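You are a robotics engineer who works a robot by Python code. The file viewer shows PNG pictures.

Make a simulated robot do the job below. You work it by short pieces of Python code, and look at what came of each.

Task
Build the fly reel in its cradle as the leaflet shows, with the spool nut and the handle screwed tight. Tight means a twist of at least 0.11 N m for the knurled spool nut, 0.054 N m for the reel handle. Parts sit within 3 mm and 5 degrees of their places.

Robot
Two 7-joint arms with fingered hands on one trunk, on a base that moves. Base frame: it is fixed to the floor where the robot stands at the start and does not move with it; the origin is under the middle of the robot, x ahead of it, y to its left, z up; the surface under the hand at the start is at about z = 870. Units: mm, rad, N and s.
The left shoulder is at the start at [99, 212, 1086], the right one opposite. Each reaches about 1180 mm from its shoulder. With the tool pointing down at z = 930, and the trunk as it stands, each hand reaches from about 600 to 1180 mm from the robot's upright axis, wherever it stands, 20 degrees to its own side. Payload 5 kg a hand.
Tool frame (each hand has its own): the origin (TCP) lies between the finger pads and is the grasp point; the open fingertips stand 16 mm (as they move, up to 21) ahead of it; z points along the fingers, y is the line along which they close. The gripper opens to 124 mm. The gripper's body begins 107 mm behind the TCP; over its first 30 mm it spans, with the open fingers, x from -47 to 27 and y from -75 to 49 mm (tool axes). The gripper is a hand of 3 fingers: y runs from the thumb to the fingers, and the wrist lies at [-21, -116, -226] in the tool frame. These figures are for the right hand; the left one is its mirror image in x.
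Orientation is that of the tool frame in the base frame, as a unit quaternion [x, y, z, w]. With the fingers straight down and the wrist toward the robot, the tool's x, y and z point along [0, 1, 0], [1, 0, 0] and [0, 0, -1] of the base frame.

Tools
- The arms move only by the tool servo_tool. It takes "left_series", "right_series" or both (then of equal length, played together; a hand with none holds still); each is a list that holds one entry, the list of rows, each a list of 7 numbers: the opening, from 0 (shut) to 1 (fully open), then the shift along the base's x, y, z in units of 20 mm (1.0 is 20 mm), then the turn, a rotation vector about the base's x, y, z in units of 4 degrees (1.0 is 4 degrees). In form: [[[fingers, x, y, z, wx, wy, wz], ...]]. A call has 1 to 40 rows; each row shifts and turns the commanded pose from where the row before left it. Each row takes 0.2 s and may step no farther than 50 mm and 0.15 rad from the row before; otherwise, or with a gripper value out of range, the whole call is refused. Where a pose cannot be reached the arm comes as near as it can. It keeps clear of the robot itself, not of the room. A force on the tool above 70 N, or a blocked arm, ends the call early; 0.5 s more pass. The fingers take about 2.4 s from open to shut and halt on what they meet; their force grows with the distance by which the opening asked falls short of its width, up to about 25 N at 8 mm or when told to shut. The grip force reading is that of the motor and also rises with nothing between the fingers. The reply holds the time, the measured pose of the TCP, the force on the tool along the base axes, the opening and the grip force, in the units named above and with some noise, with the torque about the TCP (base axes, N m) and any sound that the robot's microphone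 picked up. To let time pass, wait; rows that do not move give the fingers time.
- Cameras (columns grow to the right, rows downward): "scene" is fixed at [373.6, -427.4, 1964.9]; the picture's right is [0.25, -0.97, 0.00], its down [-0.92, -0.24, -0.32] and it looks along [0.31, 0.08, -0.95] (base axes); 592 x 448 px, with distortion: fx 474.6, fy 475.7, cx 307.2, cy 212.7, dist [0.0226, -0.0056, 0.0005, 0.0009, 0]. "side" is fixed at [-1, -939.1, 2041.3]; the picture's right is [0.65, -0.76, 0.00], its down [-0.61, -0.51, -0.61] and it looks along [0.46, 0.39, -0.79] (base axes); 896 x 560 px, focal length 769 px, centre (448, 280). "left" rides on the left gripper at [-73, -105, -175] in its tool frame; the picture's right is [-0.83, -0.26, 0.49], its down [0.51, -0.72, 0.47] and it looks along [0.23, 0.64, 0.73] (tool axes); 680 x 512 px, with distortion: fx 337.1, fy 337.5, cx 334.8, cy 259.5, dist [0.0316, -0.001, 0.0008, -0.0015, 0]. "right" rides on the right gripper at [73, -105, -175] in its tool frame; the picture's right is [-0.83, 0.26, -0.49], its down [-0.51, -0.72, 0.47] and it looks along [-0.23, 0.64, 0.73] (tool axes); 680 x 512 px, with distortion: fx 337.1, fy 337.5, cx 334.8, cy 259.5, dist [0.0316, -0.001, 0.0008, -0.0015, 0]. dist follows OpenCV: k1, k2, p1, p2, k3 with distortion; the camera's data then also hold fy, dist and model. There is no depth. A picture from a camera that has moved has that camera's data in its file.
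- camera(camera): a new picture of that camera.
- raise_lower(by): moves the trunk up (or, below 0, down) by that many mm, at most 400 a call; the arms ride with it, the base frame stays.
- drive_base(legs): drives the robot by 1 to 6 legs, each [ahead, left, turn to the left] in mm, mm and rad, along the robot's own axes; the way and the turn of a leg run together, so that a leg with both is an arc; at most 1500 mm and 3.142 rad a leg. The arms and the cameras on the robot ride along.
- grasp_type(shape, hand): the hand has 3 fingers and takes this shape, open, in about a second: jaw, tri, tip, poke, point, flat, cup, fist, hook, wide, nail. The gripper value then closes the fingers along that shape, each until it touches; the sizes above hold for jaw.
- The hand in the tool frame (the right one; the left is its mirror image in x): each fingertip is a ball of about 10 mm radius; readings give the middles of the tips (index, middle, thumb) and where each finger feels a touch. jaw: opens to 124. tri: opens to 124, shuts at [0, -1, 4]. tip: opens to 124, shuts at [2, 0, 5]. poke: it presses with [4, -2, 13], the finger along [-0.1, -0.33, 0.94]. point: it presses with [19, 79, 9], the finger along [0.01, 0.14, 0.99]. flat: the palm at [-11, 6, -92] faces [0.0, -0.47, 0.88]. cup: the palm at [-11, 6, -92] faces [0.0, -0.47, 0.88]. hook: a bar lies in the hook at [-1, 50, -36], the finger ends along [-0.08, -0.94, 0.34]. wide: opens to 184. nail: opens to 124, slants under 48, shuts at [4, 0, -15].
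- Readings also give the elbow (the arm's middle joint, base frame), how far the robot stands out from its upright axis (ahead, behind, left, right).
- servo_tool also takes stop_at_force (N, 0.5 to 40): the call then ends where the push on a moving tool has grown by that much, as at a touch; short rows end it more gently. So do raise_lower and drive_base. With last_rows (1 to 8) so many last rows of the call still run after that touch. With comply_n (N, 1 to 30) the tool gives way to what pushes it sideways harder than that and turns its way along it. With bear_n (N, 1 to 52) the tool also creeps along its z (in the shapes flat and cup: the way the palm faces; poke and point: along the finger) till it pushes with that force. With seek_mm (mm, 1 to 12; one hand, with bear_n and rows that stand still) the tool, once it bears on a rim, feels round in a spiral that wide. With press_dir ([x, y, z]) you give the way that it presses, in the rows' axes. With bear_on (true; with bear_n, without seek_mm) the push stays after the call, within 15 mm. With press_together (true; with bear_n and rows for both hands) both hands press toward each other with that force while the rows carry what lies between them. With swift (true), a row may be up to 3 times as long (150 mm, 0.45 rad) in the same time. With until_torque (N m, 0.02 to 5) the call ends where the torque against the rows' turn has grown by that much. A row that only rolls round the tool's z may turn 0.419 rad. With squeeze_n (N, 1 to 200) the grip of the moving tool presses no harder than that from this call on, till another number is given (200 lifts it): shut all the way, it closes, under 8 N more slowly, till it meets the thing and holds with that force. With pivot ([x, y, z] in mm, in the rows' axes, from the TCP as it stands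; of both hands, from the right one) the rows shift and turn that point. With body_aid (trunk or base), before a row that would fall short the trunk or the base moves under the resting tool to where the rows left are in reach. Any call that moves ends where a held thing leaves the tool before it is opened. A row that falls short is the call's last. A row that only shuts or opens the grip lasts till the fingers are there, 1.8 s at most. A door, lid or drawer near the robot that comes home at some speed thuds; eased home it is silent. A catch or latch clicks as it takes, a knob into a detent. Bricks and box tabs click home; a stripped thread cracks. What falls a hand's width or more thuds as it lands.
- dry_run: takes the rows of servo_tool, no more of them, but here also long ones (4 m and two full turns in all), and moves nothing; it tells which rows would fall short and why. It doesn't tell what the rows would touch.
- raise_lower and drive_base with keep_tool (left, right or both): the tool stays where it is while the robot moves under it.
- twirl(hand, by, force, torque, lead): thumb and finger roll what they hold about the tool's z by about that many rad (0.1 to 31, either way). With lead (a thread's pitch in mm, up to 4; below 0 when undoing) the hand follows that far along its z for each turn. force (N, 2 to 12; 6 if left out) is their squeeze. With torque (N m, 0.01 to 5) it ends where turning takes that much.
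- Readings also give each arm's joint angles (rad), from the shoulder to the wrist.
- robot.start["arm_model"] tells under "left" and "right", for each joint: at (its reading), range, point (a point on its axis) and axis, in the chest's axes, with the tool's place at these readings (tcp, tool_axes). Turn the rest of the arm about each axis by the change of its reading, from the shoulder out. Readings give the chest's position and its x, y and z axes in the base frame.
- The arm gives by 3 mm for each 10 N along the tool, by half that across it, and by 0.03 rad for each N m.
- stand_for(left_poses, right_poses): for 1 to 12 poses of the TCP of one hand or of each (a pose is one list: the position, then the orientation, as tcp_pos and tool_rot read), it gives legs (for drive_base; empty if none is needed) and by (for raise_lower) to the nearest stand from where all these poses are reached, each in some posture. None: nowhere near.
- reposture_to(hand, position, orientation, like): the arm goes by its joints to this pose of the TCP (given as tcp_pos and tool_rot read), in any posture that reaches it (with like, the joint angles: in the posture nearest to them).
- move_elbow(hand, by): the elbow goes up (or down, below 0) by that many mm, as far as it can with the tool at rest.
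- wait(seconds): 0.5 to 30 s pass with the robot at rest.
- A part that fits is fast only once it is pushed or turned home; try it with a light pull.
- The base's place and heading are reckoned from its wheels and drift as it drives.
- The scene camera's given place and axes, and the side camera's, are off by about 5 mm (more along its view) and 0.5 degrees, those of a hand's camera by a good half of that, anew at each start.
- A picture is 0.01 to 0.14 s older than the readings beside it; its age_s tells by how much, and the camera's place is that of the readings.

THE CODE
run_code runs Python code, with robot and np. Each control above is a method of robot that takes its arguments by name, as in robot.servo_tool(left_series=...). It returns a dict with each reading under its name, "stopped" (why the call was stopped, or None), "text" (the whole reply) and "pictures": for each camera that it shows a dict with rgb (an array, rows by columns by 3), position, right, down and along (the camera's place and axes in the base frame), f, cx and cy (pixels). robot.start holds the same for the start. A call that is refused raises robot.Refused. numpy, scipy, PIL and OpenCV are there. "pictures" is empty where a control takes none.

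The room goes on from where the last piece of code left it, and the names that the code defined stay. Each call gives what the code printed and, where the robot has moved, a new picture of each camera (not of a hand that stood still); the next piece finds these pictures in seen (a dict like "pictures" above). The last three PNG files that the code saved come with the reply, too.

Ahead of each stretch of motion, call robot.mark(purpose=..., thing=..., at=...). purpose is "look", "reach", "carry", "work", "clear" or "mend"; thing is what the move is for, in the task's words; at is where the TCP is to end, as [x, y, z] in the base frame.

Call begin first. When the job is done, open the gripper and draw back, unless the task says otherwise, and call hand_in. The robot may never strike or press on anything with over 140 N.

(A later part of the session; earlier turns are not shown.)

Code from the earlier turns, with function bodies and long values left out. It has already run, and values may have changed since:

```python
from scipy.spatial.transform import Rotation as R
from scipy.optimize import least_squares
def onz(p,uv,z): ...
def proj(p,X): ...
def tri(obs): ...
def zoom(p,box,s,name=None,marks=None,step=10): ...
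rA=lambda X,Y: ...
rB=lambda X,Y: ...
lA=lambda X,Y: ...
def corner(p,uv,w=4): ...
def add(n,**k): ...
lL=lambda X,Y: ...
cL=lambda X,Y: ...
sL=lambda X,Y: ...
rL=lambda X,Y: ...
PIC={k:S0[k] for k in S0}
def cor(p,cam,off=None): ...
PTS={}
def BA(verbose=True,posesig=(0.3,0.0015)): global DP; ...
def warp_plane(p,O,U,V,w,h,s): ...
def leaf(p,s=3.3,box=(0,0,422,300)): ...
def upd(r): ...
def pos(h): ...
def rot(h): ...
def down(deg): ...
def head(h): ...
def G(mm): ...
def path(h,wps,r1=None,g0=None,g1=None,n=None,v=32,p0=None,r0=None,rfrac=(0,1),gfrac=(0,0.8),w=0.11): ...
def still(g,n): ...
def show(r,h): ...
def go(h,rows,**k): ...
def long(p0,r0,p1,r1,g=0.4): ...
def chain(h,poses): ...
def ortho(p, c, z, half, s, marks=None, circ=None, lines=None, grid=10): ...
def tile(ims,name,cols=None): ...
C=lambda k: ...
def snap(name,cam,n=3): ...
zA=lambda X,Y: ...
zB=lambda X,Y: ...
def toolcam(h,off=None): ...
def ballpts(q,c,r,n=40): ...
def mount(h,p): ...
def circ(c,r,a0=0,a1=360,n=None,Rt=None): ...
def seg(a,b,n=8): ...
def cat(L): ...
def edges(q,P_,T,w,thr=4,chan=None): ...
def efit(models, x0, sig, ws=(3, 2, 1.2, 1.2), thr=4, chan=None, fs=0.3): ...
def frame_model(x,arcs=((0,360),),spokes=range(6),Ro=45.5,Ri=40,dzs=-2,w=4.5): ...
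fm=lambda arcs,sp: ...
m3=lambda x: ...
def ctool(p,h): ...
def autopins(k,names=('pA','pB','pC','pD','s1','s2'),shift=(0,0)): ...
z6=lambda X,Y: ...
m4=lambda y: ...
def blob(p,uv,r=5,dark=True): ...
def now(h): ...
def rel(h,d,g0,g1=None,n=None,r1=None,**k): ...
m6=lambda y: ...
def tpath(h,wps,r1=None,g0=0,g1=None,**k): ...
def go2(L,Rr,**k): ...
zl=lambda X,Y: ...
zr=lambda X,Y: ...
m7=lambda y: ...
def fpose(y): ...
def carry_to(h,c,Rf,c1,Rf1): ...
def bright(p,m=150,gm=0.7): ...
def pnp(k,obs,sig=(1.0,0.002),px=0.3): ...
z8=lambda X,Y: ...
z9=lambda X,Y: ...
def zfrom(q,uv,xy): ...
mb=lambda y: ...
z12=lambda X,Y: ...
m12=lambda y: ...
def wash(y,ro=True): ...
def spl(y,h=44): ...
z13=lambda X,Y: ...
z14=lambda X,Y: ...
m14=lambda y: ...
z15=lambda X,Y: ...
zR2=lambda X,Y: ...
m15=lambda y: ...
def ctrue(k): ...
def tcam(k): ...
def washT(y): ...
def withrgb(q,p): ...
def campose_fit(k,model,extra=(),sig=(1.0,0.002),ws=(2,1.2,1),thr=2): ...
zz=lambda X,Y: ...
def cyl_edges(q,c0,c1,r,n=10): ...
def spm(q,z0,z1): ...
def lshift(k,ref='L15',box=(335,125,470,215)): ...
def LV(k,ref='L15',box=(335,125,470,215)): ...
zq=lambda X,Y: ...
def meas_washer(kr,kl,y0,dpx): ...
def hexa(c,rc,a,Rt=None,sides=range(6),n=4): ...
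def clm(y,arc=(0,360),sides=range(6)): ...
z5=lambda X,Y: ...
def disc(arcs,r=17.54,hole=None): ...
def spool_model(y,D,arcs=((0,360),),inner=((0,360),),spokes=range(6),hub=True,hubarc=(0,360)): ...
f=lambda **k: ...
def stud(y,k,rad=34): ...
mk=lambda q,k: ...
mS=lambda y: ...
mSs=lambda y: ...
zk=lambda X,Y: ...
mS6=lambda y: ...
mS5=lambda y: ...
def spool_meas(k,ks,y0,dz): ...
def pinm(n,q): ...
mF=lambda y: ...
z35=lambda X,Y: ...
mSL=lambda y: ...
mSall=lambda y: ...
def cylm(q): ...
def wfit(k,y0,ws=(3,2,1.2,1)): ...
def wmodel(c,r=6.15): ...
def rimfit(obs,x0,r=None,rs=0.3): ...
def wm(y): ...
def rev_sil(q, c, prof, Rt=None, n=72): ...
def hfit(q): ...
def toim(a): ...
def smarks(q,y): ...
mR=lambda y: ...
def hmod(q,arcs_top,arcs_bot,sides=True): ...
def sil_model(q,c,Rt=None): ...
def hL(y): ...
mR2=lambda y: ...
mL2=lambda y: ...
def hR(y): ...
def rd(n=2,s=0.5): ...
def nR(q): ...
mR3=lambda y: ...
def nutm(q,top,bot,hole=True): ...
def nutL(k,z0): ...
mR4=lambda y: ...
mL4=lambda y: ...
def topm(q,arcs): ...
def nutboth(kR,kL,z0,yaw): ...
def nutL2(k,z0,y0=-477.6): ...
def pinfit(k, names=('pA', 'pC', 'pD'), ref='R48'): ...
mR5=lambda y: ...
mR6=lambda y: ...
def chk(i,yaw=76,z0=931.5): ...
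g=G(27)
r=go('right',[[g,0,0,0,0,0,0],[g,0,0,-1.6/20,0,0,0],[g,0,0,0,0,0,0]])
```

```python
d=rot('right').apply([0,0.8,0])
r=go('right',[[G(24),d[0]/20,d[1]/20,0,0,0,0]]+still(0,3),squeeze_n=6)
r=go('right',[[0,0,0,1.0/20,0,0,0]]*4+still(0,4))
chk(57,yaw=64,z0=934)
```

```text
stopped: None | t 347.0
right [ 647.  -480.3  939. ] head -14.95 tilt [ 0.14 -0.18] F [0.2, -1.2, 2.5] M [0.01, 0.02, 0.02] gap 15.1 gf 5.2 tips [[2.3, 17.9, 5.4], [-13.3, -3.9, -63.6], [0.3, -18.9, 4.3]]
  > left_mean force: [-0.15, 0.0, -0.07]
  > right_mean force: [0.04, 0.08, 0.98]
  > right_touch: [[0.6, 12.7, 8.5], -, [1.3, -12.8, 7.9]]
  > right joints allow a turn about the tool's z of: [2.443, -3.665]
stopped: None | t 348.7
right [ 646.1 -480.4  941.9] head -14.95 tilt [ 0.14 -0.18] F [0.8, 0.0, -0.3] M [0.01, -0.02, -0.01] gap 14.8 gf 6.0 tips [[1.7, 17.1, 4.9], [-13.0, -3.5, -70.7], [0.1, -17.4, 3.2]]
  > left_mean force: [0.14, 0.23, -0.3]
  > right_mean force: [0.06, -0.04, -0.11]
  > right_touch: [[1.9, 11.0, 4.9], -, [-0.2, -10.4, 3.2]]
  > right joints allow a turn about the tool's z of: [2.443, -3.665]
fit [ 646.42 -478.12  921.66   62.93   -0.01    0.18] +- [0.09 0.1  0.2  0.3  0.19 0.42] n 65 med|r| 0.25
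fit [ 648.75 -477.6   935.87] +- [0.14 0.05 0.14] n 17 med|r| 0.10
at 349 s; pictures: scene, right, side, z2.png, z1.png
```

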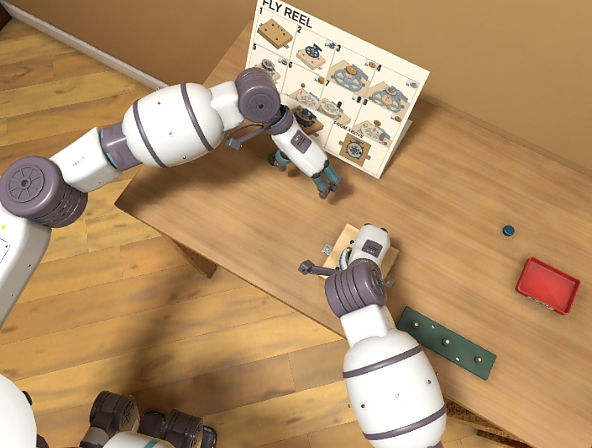

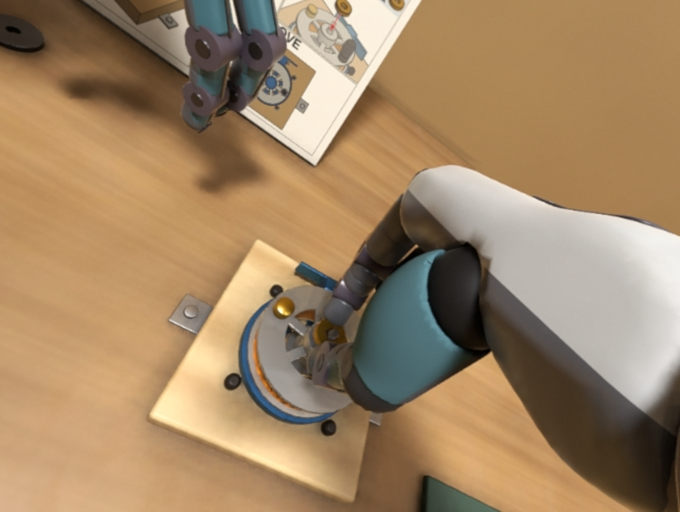

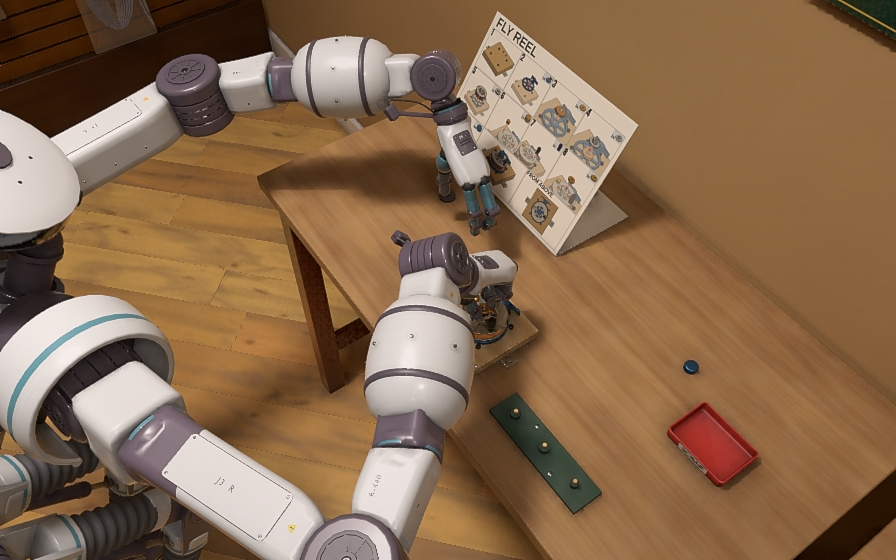

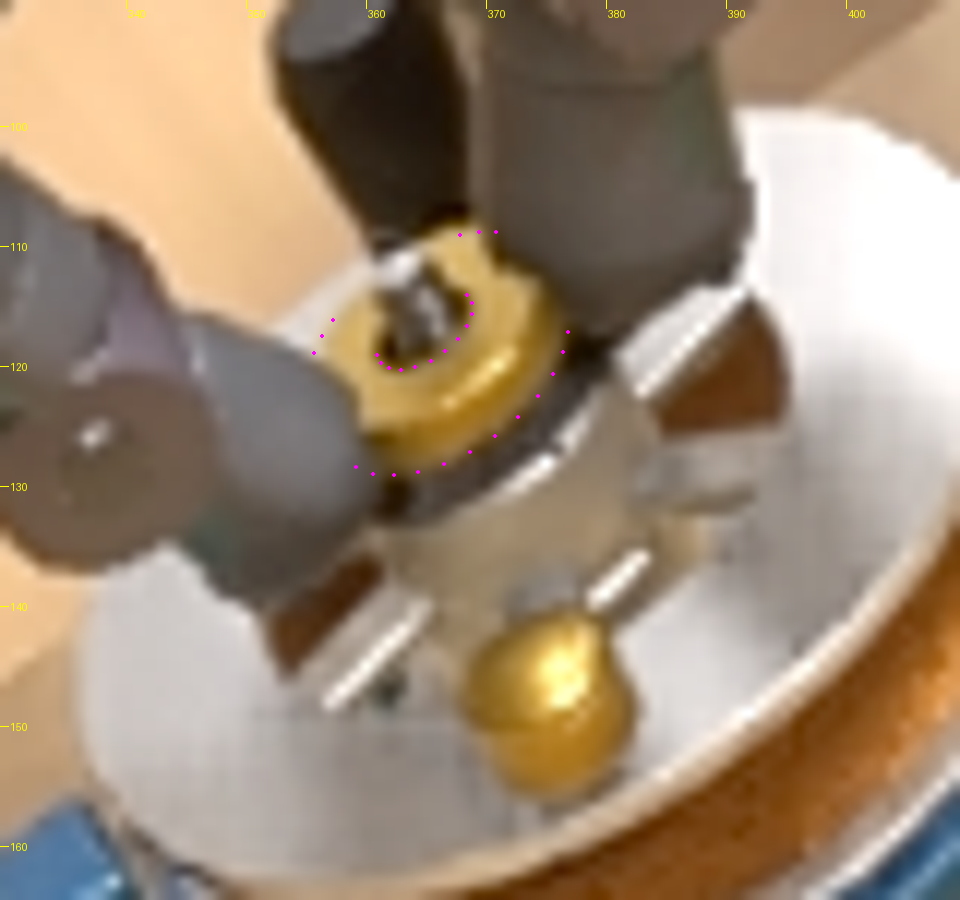

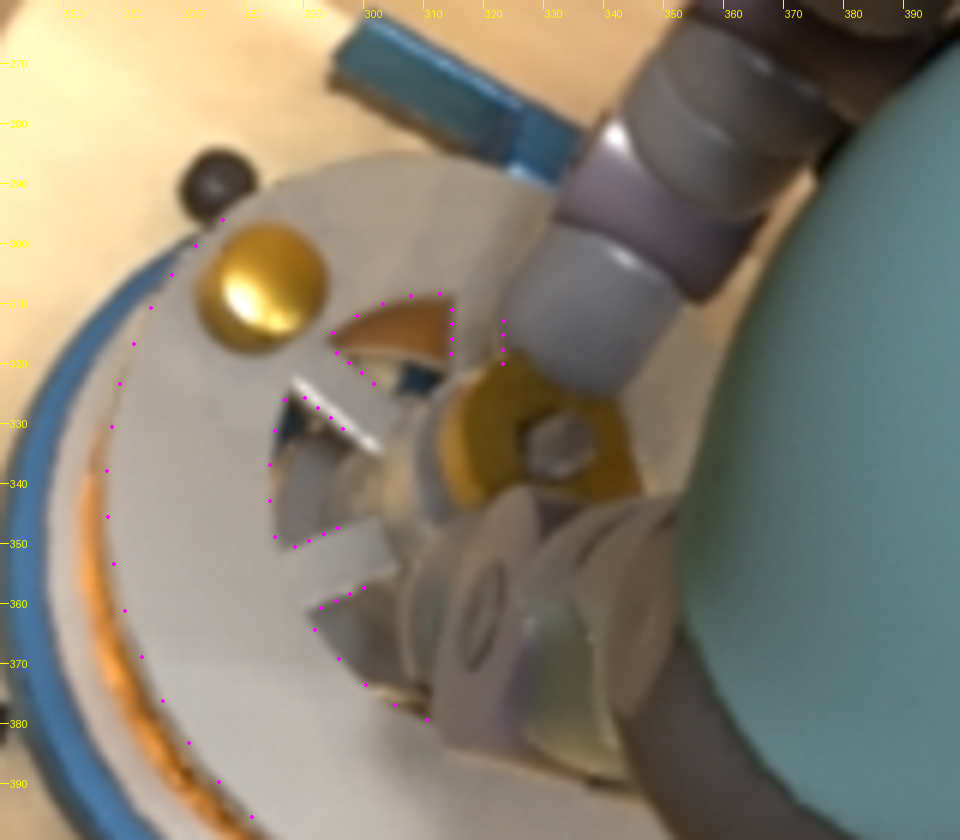

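```python
robot.mark(purpose="mend",thing="spool nut: take it off and start it afresh",at=[647,-479,962])
piv=rot('right').apply([1.2,0.2,0])
rows=[[0,0,0,0,0,0,a/4] for a in (4,7,8,8,8,8,7,5,3,2,1)]
rows+=[[0,0,0,dz/20,0,0,-a/4] for dz,a in zip((1,3,5,5,4,2),(2,4,5,5,3,2))]
r=go('right',rows,pivot=list(piv))
snap('R58','right',3);snap('L68','left',3)
qR=C('R58')
yR=efit([(qR,mR6)],[647,-478,921.7,76,0,0],[2,2,0.2,4,0.2,0.2],ws=(4,3,2,1.2))
zoom(qR,(230,260,380,430),6,'z1.png',marks=list(proj(qR,mR6(yR)[0])))
zoom(bright(PIC['L68'],200,0.75),(320,65,430,175),9,'z2.png')
```

```text
stopped: None | t 352.4
right [ 648.2 -479.4  963.8] head 25.16 tilt [ 0.13 -0.22] F [0.0, 0.0, -0.7] M [0.01, 0.0, -0.02] gap 14.9 gf 5.7 tips [[1.7, 17.1, 4.9], [-13.0, -3.5, -70.7], [0.1, -17.4, 3.2]]
  > right_touch: [[2.3, 11.6, 5.5], -, [0.5, -10.2, 3.5]]
  > right joints allow a turn about the tool's z of: [3.142, -2.967]
fit [ 647.53 -479.74  920.55   74.74   -0.05   -0.03] +- [0.27 0.12 0.64 0.34 0.21 0.2 ] n 61 med|r| 0.20
at 352 s; pictures: scene, right, side, z1.png, z2.png
```

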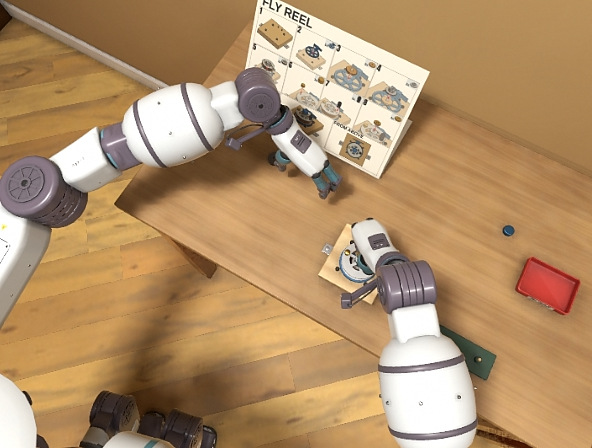

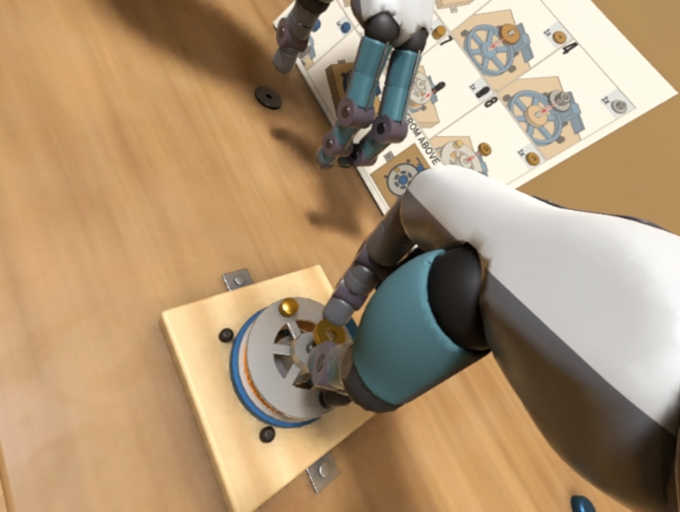

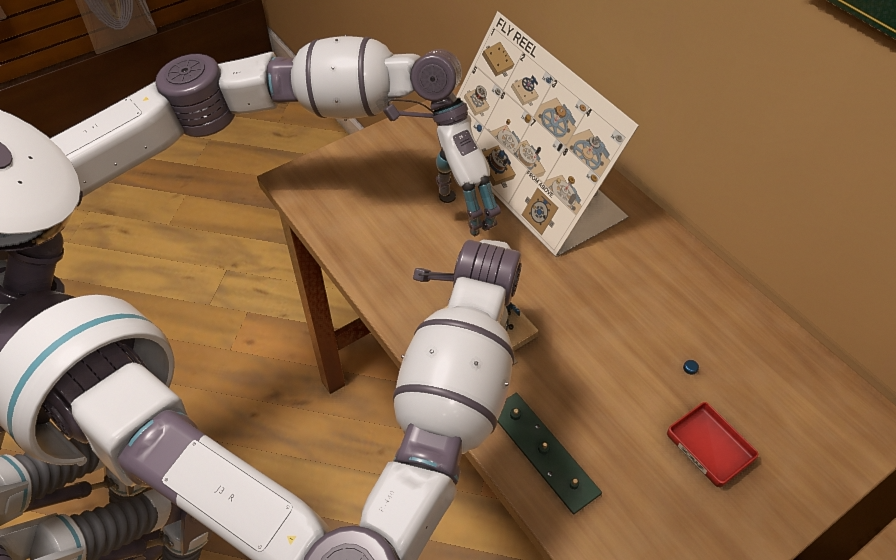

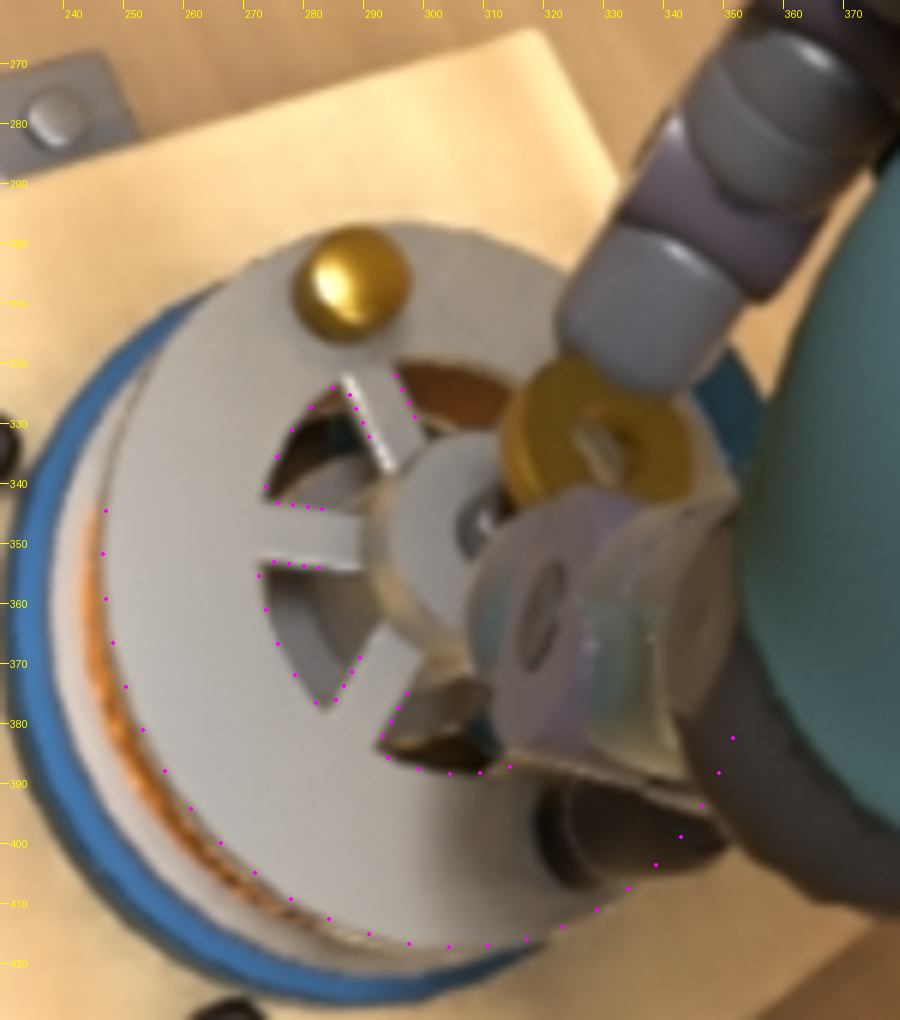

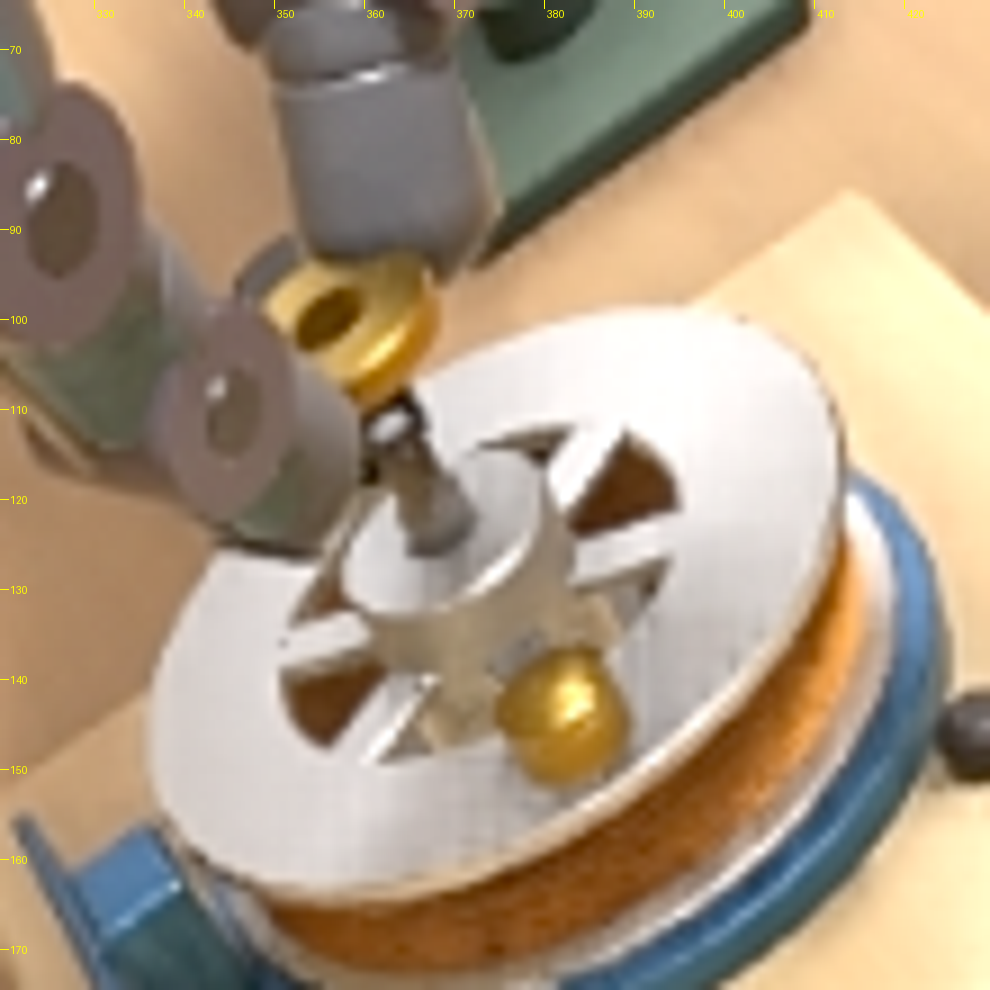

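```python
ims=[toim(leaf(C(k),s=5,box=(205,110,422,215))) for k in ('R58','R50','R39','R27')]
tile(ims,'z3.png',2)
qR=C('R58'); qL=LV('L68','L35',(335,178,470,225))
ims=[]
for n in ('pA','pC','pD','tabL'):
    print(n,proj(qR,PTS[n]).round(1))
for n in ('pC','pD','tabL','tabR'):
    u=proj(qR,PTS[n])[0]; ims.append(zoom(PIC['R58'],(u[0]-14,u[1]-14,u[0]+14,u[1]+14),10,marks=[u],step=5))
tile(ims,'z1.png',4)
tile([zoom(bright(qL,200,0.75),(345,88,385,133),15),zoom(bright(qR,200,0.75),(300,310,350,360),13.5)],'z2.png',2)
```

```text
pA [[305.7 304. ]]
pC [[226.4 335.3]]
pD [[267.7 434.1]]
tabL [[237.9 278.9]]
at 352 s; pictures: z1.png, z2.png
```

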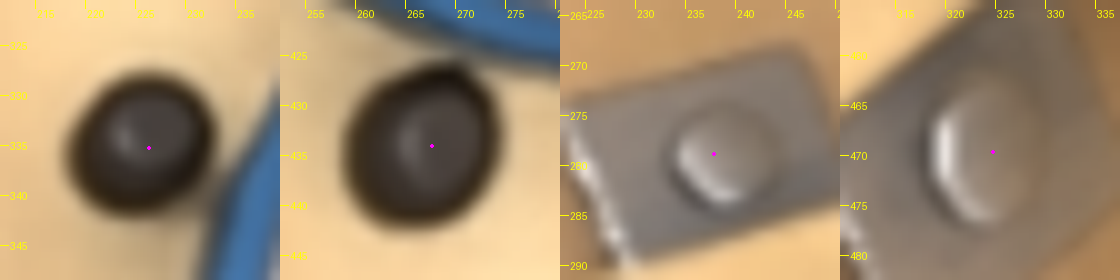

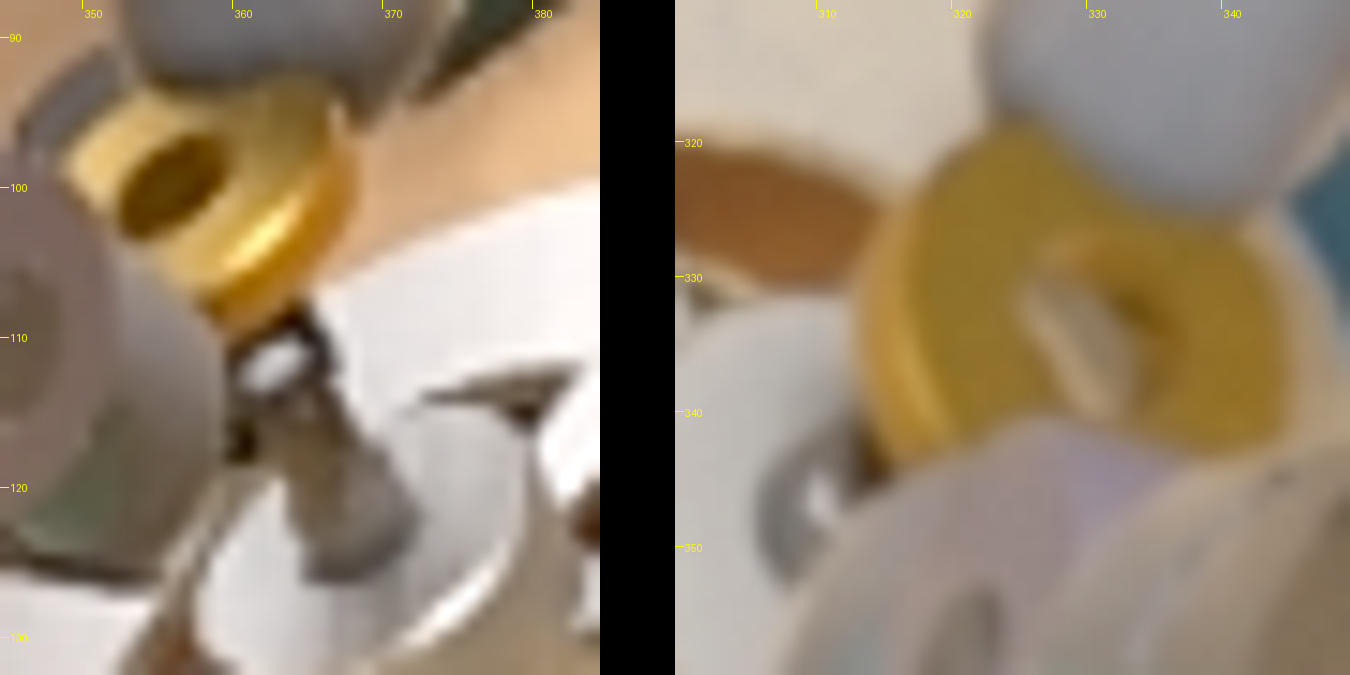

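View /tmp/nonexistent.png

```text
The path /tmp/nonexistent.png does not exist. Please provide a valid path.
```

```python
pnp('R58',[('pC',(226.0,334.2)),('pD',(267.2,434.0))])
qR=C('R58')
c=tri([(qR,(331.3,333.6)),(qL,(356.0,100.0))]); print(c); c=c[0]
ms=[nutm(qR,[(215,235),(105,150)],[(-80,-5)],hole=False),nutm(qL,[(150,190)],[(5,80)])]
yn=efit(ms,[c[0],c[1],c[2]-5,0,0,4.28],[2,2,2,6,6,0.1],ws=(2,1.2,1.2))
tile([zoom(bright(qL,200,0.75),(345,88,385,133),15,marks=list(proj(qL,ms[1][1](yn)[0]))),zoom(bright(qR,200,0.75),(300,310,350,360),13.5,marks=list(proj(qR,np.vstack([ms[0][1](yn)[0],circ(yn[:3]+[0,0,5],4.28,n=16)[0]]))))],'z2.png',2)
print('tip',onz(qL,(362.7,111.9),945.0))
t,Q=ctrue('R58');print(t,Q.inv().apply(yn[:3]-t))
yR=efit([(qR,mR6)],[647,-478,921.7,76,0,0],[2,2,0.02,4,0.2,0.2],ws=(4,3,2,1.2))
ims=[toim(leaf(C(k),s=6,box=(305,110,422,215))) for k in ('R58','R50','R39','R27')]
tile(ims,'z1.png',2)
```

```text
R58 dp [0.03 0.62 0.9 ] [-0.01 -0.01 -0.07] res [-0.1  0.3  0.1 -0.3]
(array([ 647.87, -479.14,  959.78]), [array([ 0.32, -0.04]), array([0.22, 0.02])])
fit [ 646.11 -480.6   953.98    0.43   10.73    4.21] +- [0.16 0.2  0.16 1.   1.28 0.16] n 62 med|r| 0.28
tip [ 647.35 -480.2   945.  ]
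[ 647.51 -480.43  962.99] [ 0.48 -1.31  9.01]
fit [ 647.03 -479.94  921.7    75.44    0.     -0.01] +- [0.08 0.11 0.02 0.36 0.2  0.19] n 60 med|r| 0.32
at 352 s; pictures: z2.png, z1.png
```

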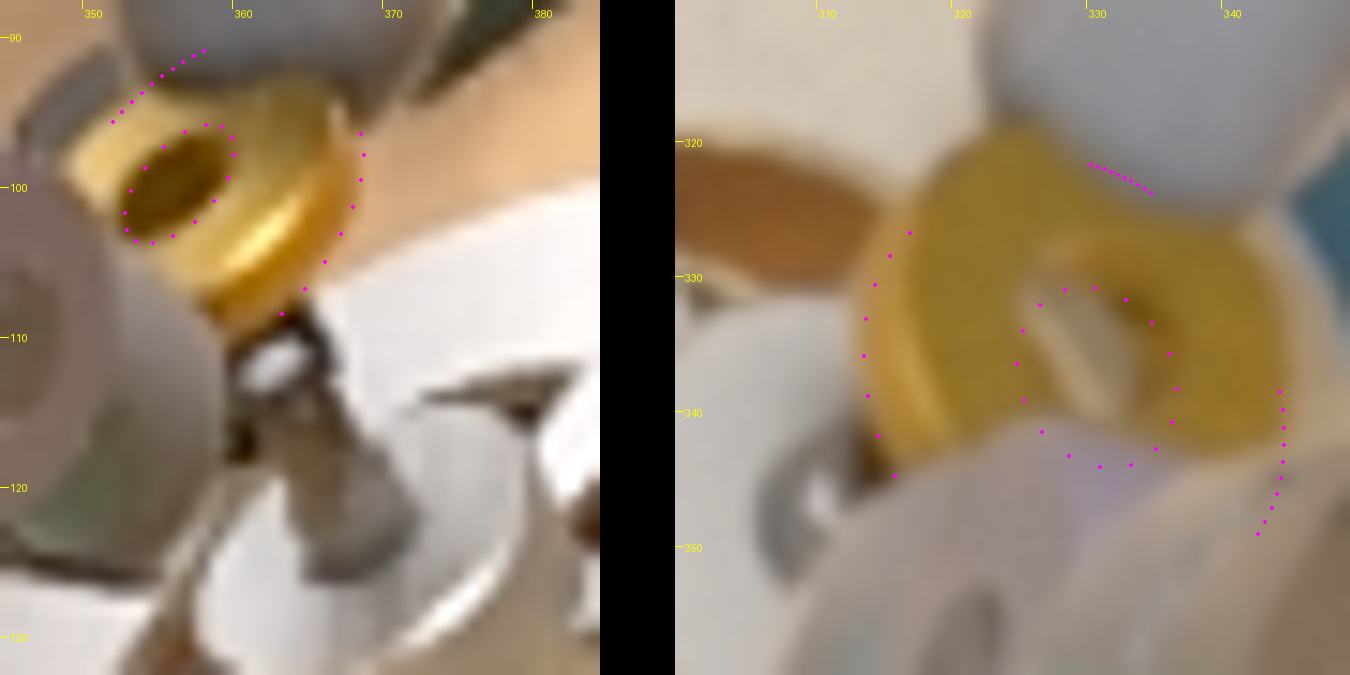

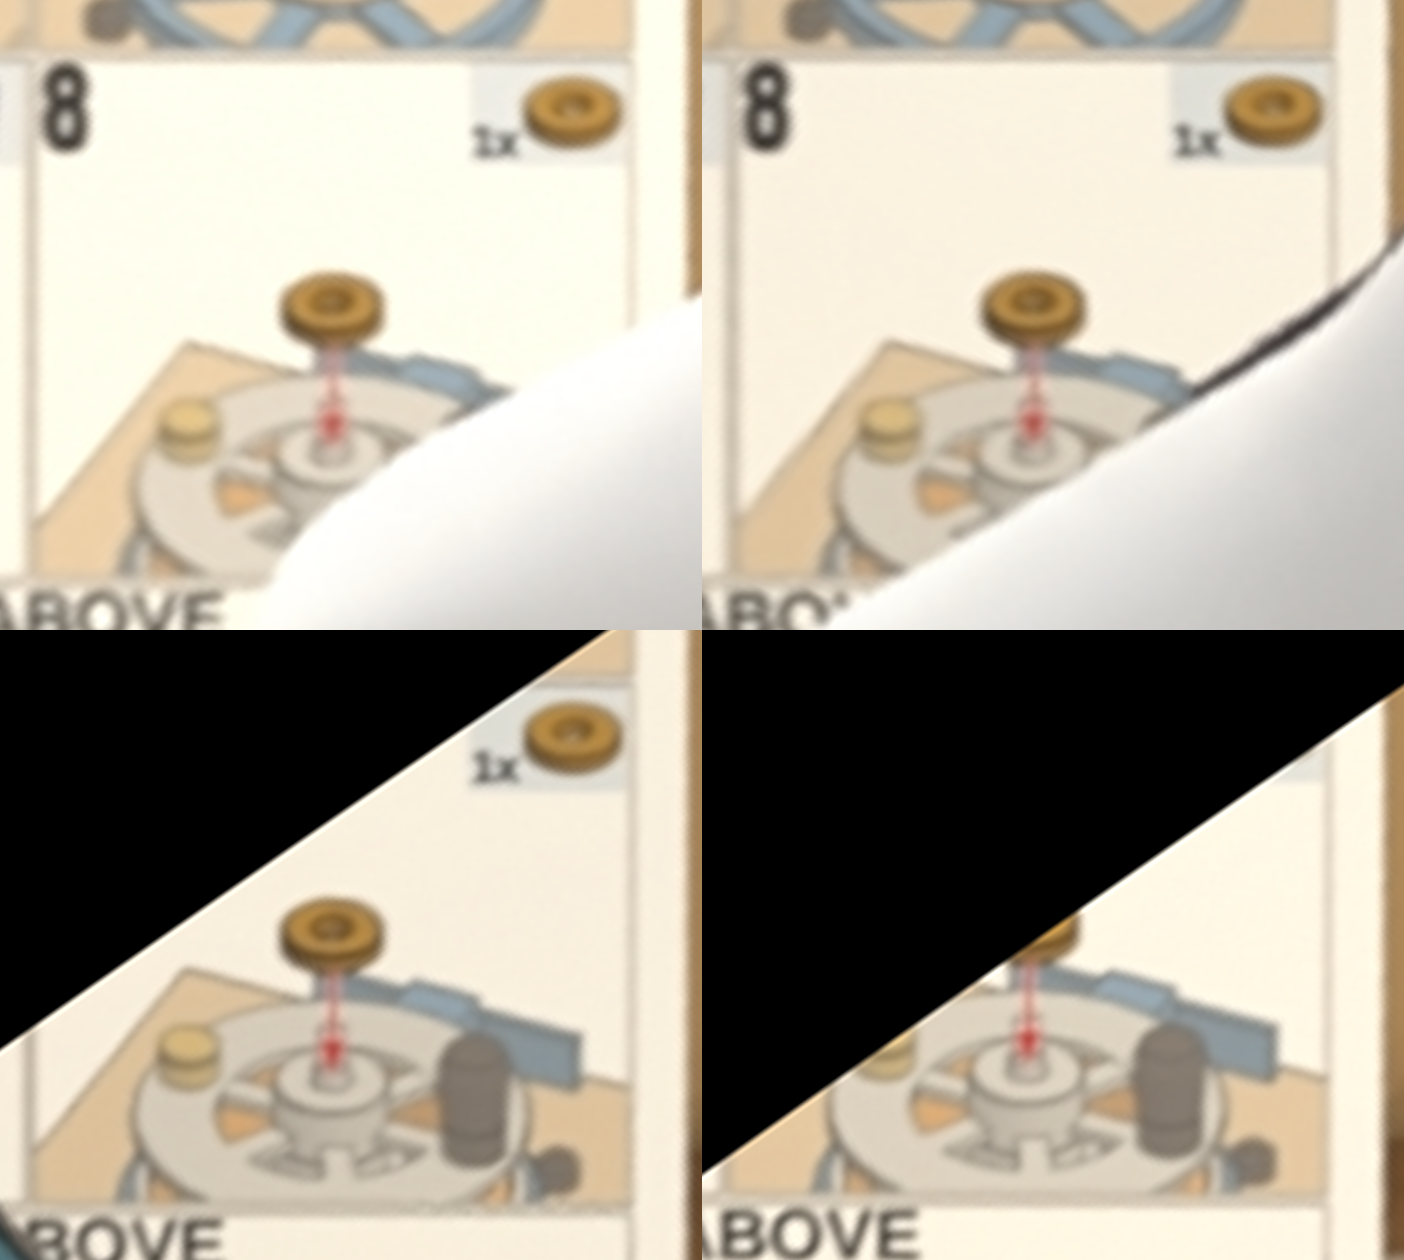

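```python
snap('R58b','right',8);snap('L68b','left',8)
zoom(bright(PIC['R58b'],170,0.9),(308,313,350,350),24,'z1.png',step=5)
zoom(PIC['L68b'],(346,89,372,113),36,'z2.png',step=5)
zoom(PIC['L49'],(346,95,372,119),36,'z3.png',step=5)
```

```text
at 352 s; pictures: z1.png, z2.png, z3.png
```

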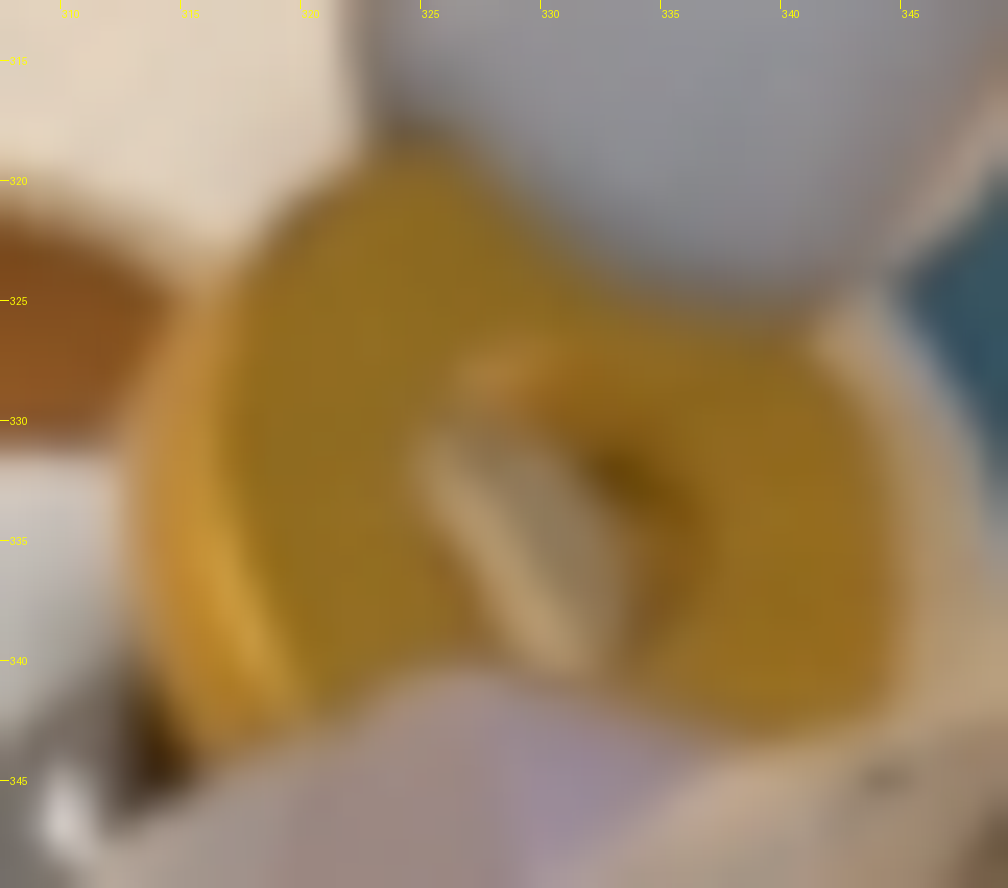

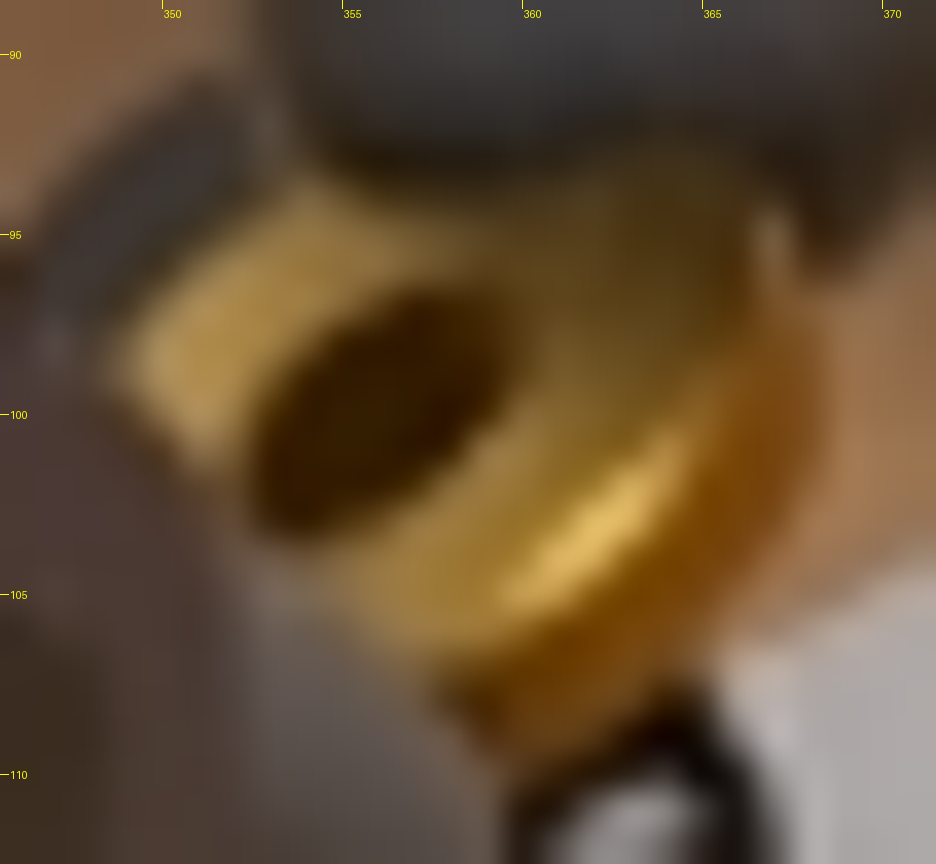

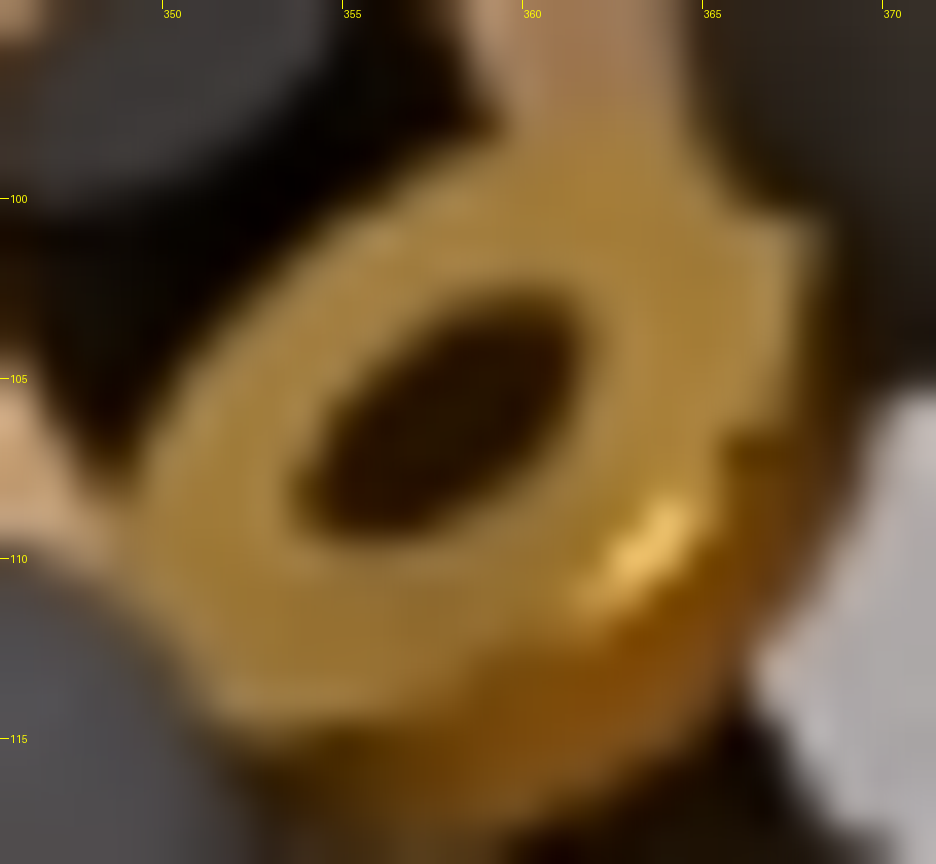

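```python
def zp(box,s,P): return [(box[0]+X/s-0.5,box[1]+Y/s-0.5) for X,Y in P]
bR=(308,313);bL=(346,89)
obs=[(qR,'top',zp(bR,24,[(222,420),(235,520),(270,640),(300,710),(240,290),(300,195),(350,158),(830,350),(880,440),(908,560),(903,680)])),
     (qR,'bot',zp(bR,24,[(125,440),(125,540),(150,650),(185,745),(160,340)])),
     (qR,'hole',zp(bR,24,[(415,440),(430,560),(470,650),(480,355),(570,335),(680,430),(712,540),(680,630)])),
     (qL,'top',zp(bL,36,[(120,335),(190,260),(280,190),(750,220),(745,290),(690,410),(600,570),(480,665)])),
     (qL,'bot',zp(bL,36,[(828,380),(822,460),(775,570),(680,680),(600,750),(530,790)])),
     (qL,'hole',zp(bL,36,[(245,480),(260,410),(330,330),(420,283),(490,290),(520,360),(480,445),(400,515),(300,548)]))]
def nutfit(obs,x0):
    def f(y):
        Rt=R.from_euler('xy',y[3:5],degrees=True);c=np.array(y[:3]);out=[]
        for q,kind,U in obs:
            cc=c if kind=='bot' else c+Rt.apply([0,0,5.0]); r=y[5] if kind=='hole' else y[6]
            Pp,T=circ(cc,r,n=720,Rt=Rt); P=proj(q,Pp); c2=proj(q,cc)[0]
            for u in U:
                d=np.linalg.norm(P-np.array(u),axis=1);i=d.argmin(); tt=P[(i+1)%720]-P[i-1]; nn=np.array([tt[1],-tt[0]])/np.linalg.norm(tt)
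                out.append((np.array(u)-P[i])@nn)
        return np.r_[np.array(out)/0.3,(y[5]-4.28)/0.2,(y[6]-10.4)/0.2]
    s=least_squares(f,x0,loss='soft_l1'); print(s.x.round(2),'+-',np.sqrt(np.diag(np.linalg.pinv(s.jac.T@s.jac))).round(2),'rms',(s.fun.std()*0.3).round(2)); return s.x
yn=nutfit(obs,[647.9,-479.2,954.8,0,0,4.28,10.4])
Rt=R.from_euler('xy',yn[3:5],degrees=True); print('normal in tool',Q.inv().apply(Rt.apply([0,0,1])),'centre in tool',Q.inv().apply(yn[:3]+Rt.apply([0,0,2.5])-t))
```

```text
[ 647.15 -479.03  955.1    -1.86    3.98    4.5    10.61] +- [0.14 0.11 0.13 1.04 1.09 0.1  0.11] rms 0.39
normal in tool [-0.    0.07 -1.  ] centre in tool [1.44 0.49 5.39]
at 352 s; pictures: none, as the robot has not moved
```

```python
def basem(q,a0,a1):
    def fn(y):
        c=np.array(y[:3]);a=sil_model(q,c)
        return circ(c,y[3],a+a0,a+a1,n=10)
    return (q,fn)
ms=[basem(qR,-100,10),basem(qL,-80,80)]
yb=efit(ms,[647.4,-479.6,930.7,4.1],[2,2,1,0.2],ws=(2,1.2,1.2))
tile([zoom(bright(qL,200,0.75),(350,100,385,135),17,marks=list(proj(qL,np.vstack([ms[1][1](yb)[0],circ([yb[0],yb[1],945],2.2,n=10)[0]])))),zoom(bright(qR,200,0.75),(290,325,330,365),15,marks=list(proj(qR,ms[0][1](yb)[0])))],'z2.png',2)
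```

```text
fit [ 647.19 -480.29  930.58    4.57] +- [0.12 0.2  0.19 0.19] n 20 med|r| 0.07
at 352 s; pictures: z2.png
```

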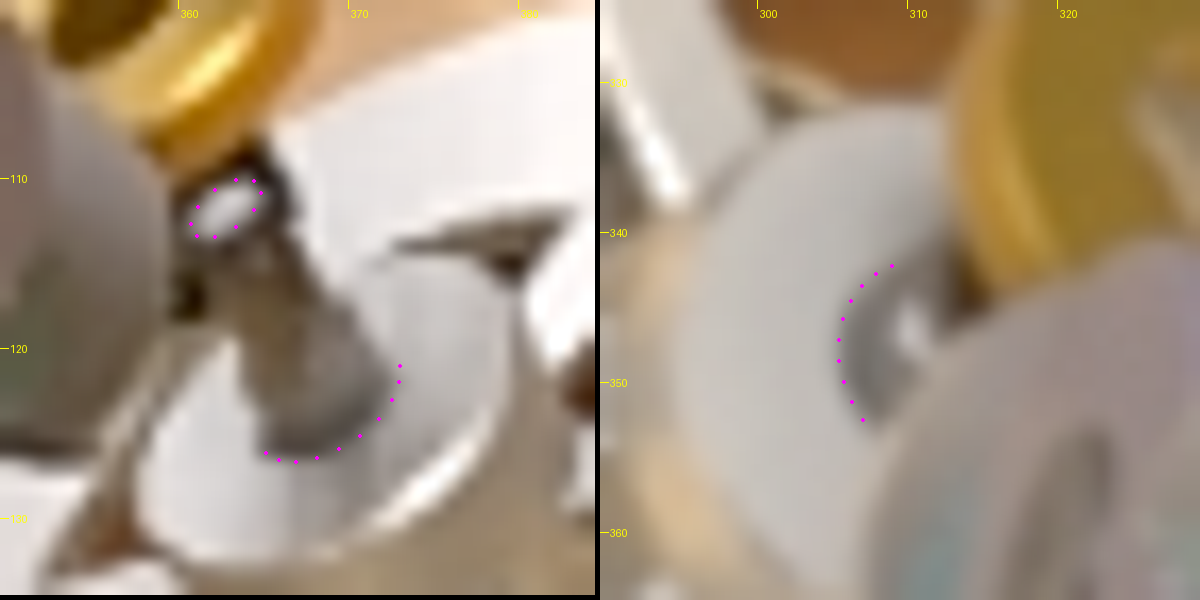

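```python
robot.mark(purpose="carry",thing="spool nut onto the spindle",at=[647.5,-481,948])
piv=rot('right').apply([1.4,0.5,5.4])
rows=[[0,0,-0.65/20,-1.5/20,0.7/4,-1.5/4,0]]*2+[[0,0,0,-2/20,0,0,0]]*6
r=go('right',rows,pivot=list(piv),stop_at_force=2.5)
snap('R59','right',6);snap('L69','left',6)
qL=LV('L69','L35',(335,178,470,225))
zoom(bright(PIC['R59'],170,0.9),(308,313,350,350),24,'z1.png',step=5)
zoom(qL,(350,98,380,128),30,'z2.png',step=5)
```

```text
stopped: None | t 354.4
right [ 647.7 -481.2  947.3] head 25.17 tilt [3.06 1.18] F [0.3, -1.2, -0.3] M [-0.01, -0.02, -0.03] gap 14.9 gf 5.7 tips [[1.7, 17.1, 4.9], [-13.0, -3.5, -70.7], [0.1, -17.4, 3.2]]
  > right_touch: [[1.5, 10.9, 4.8], -, [-0.4, -10.0, 4.6]]
  > right joints allow a turn about the tool's z of: [3.142, -2.967]
at 354 s; pictures: scene, right, side, z1.png, z2.png
```

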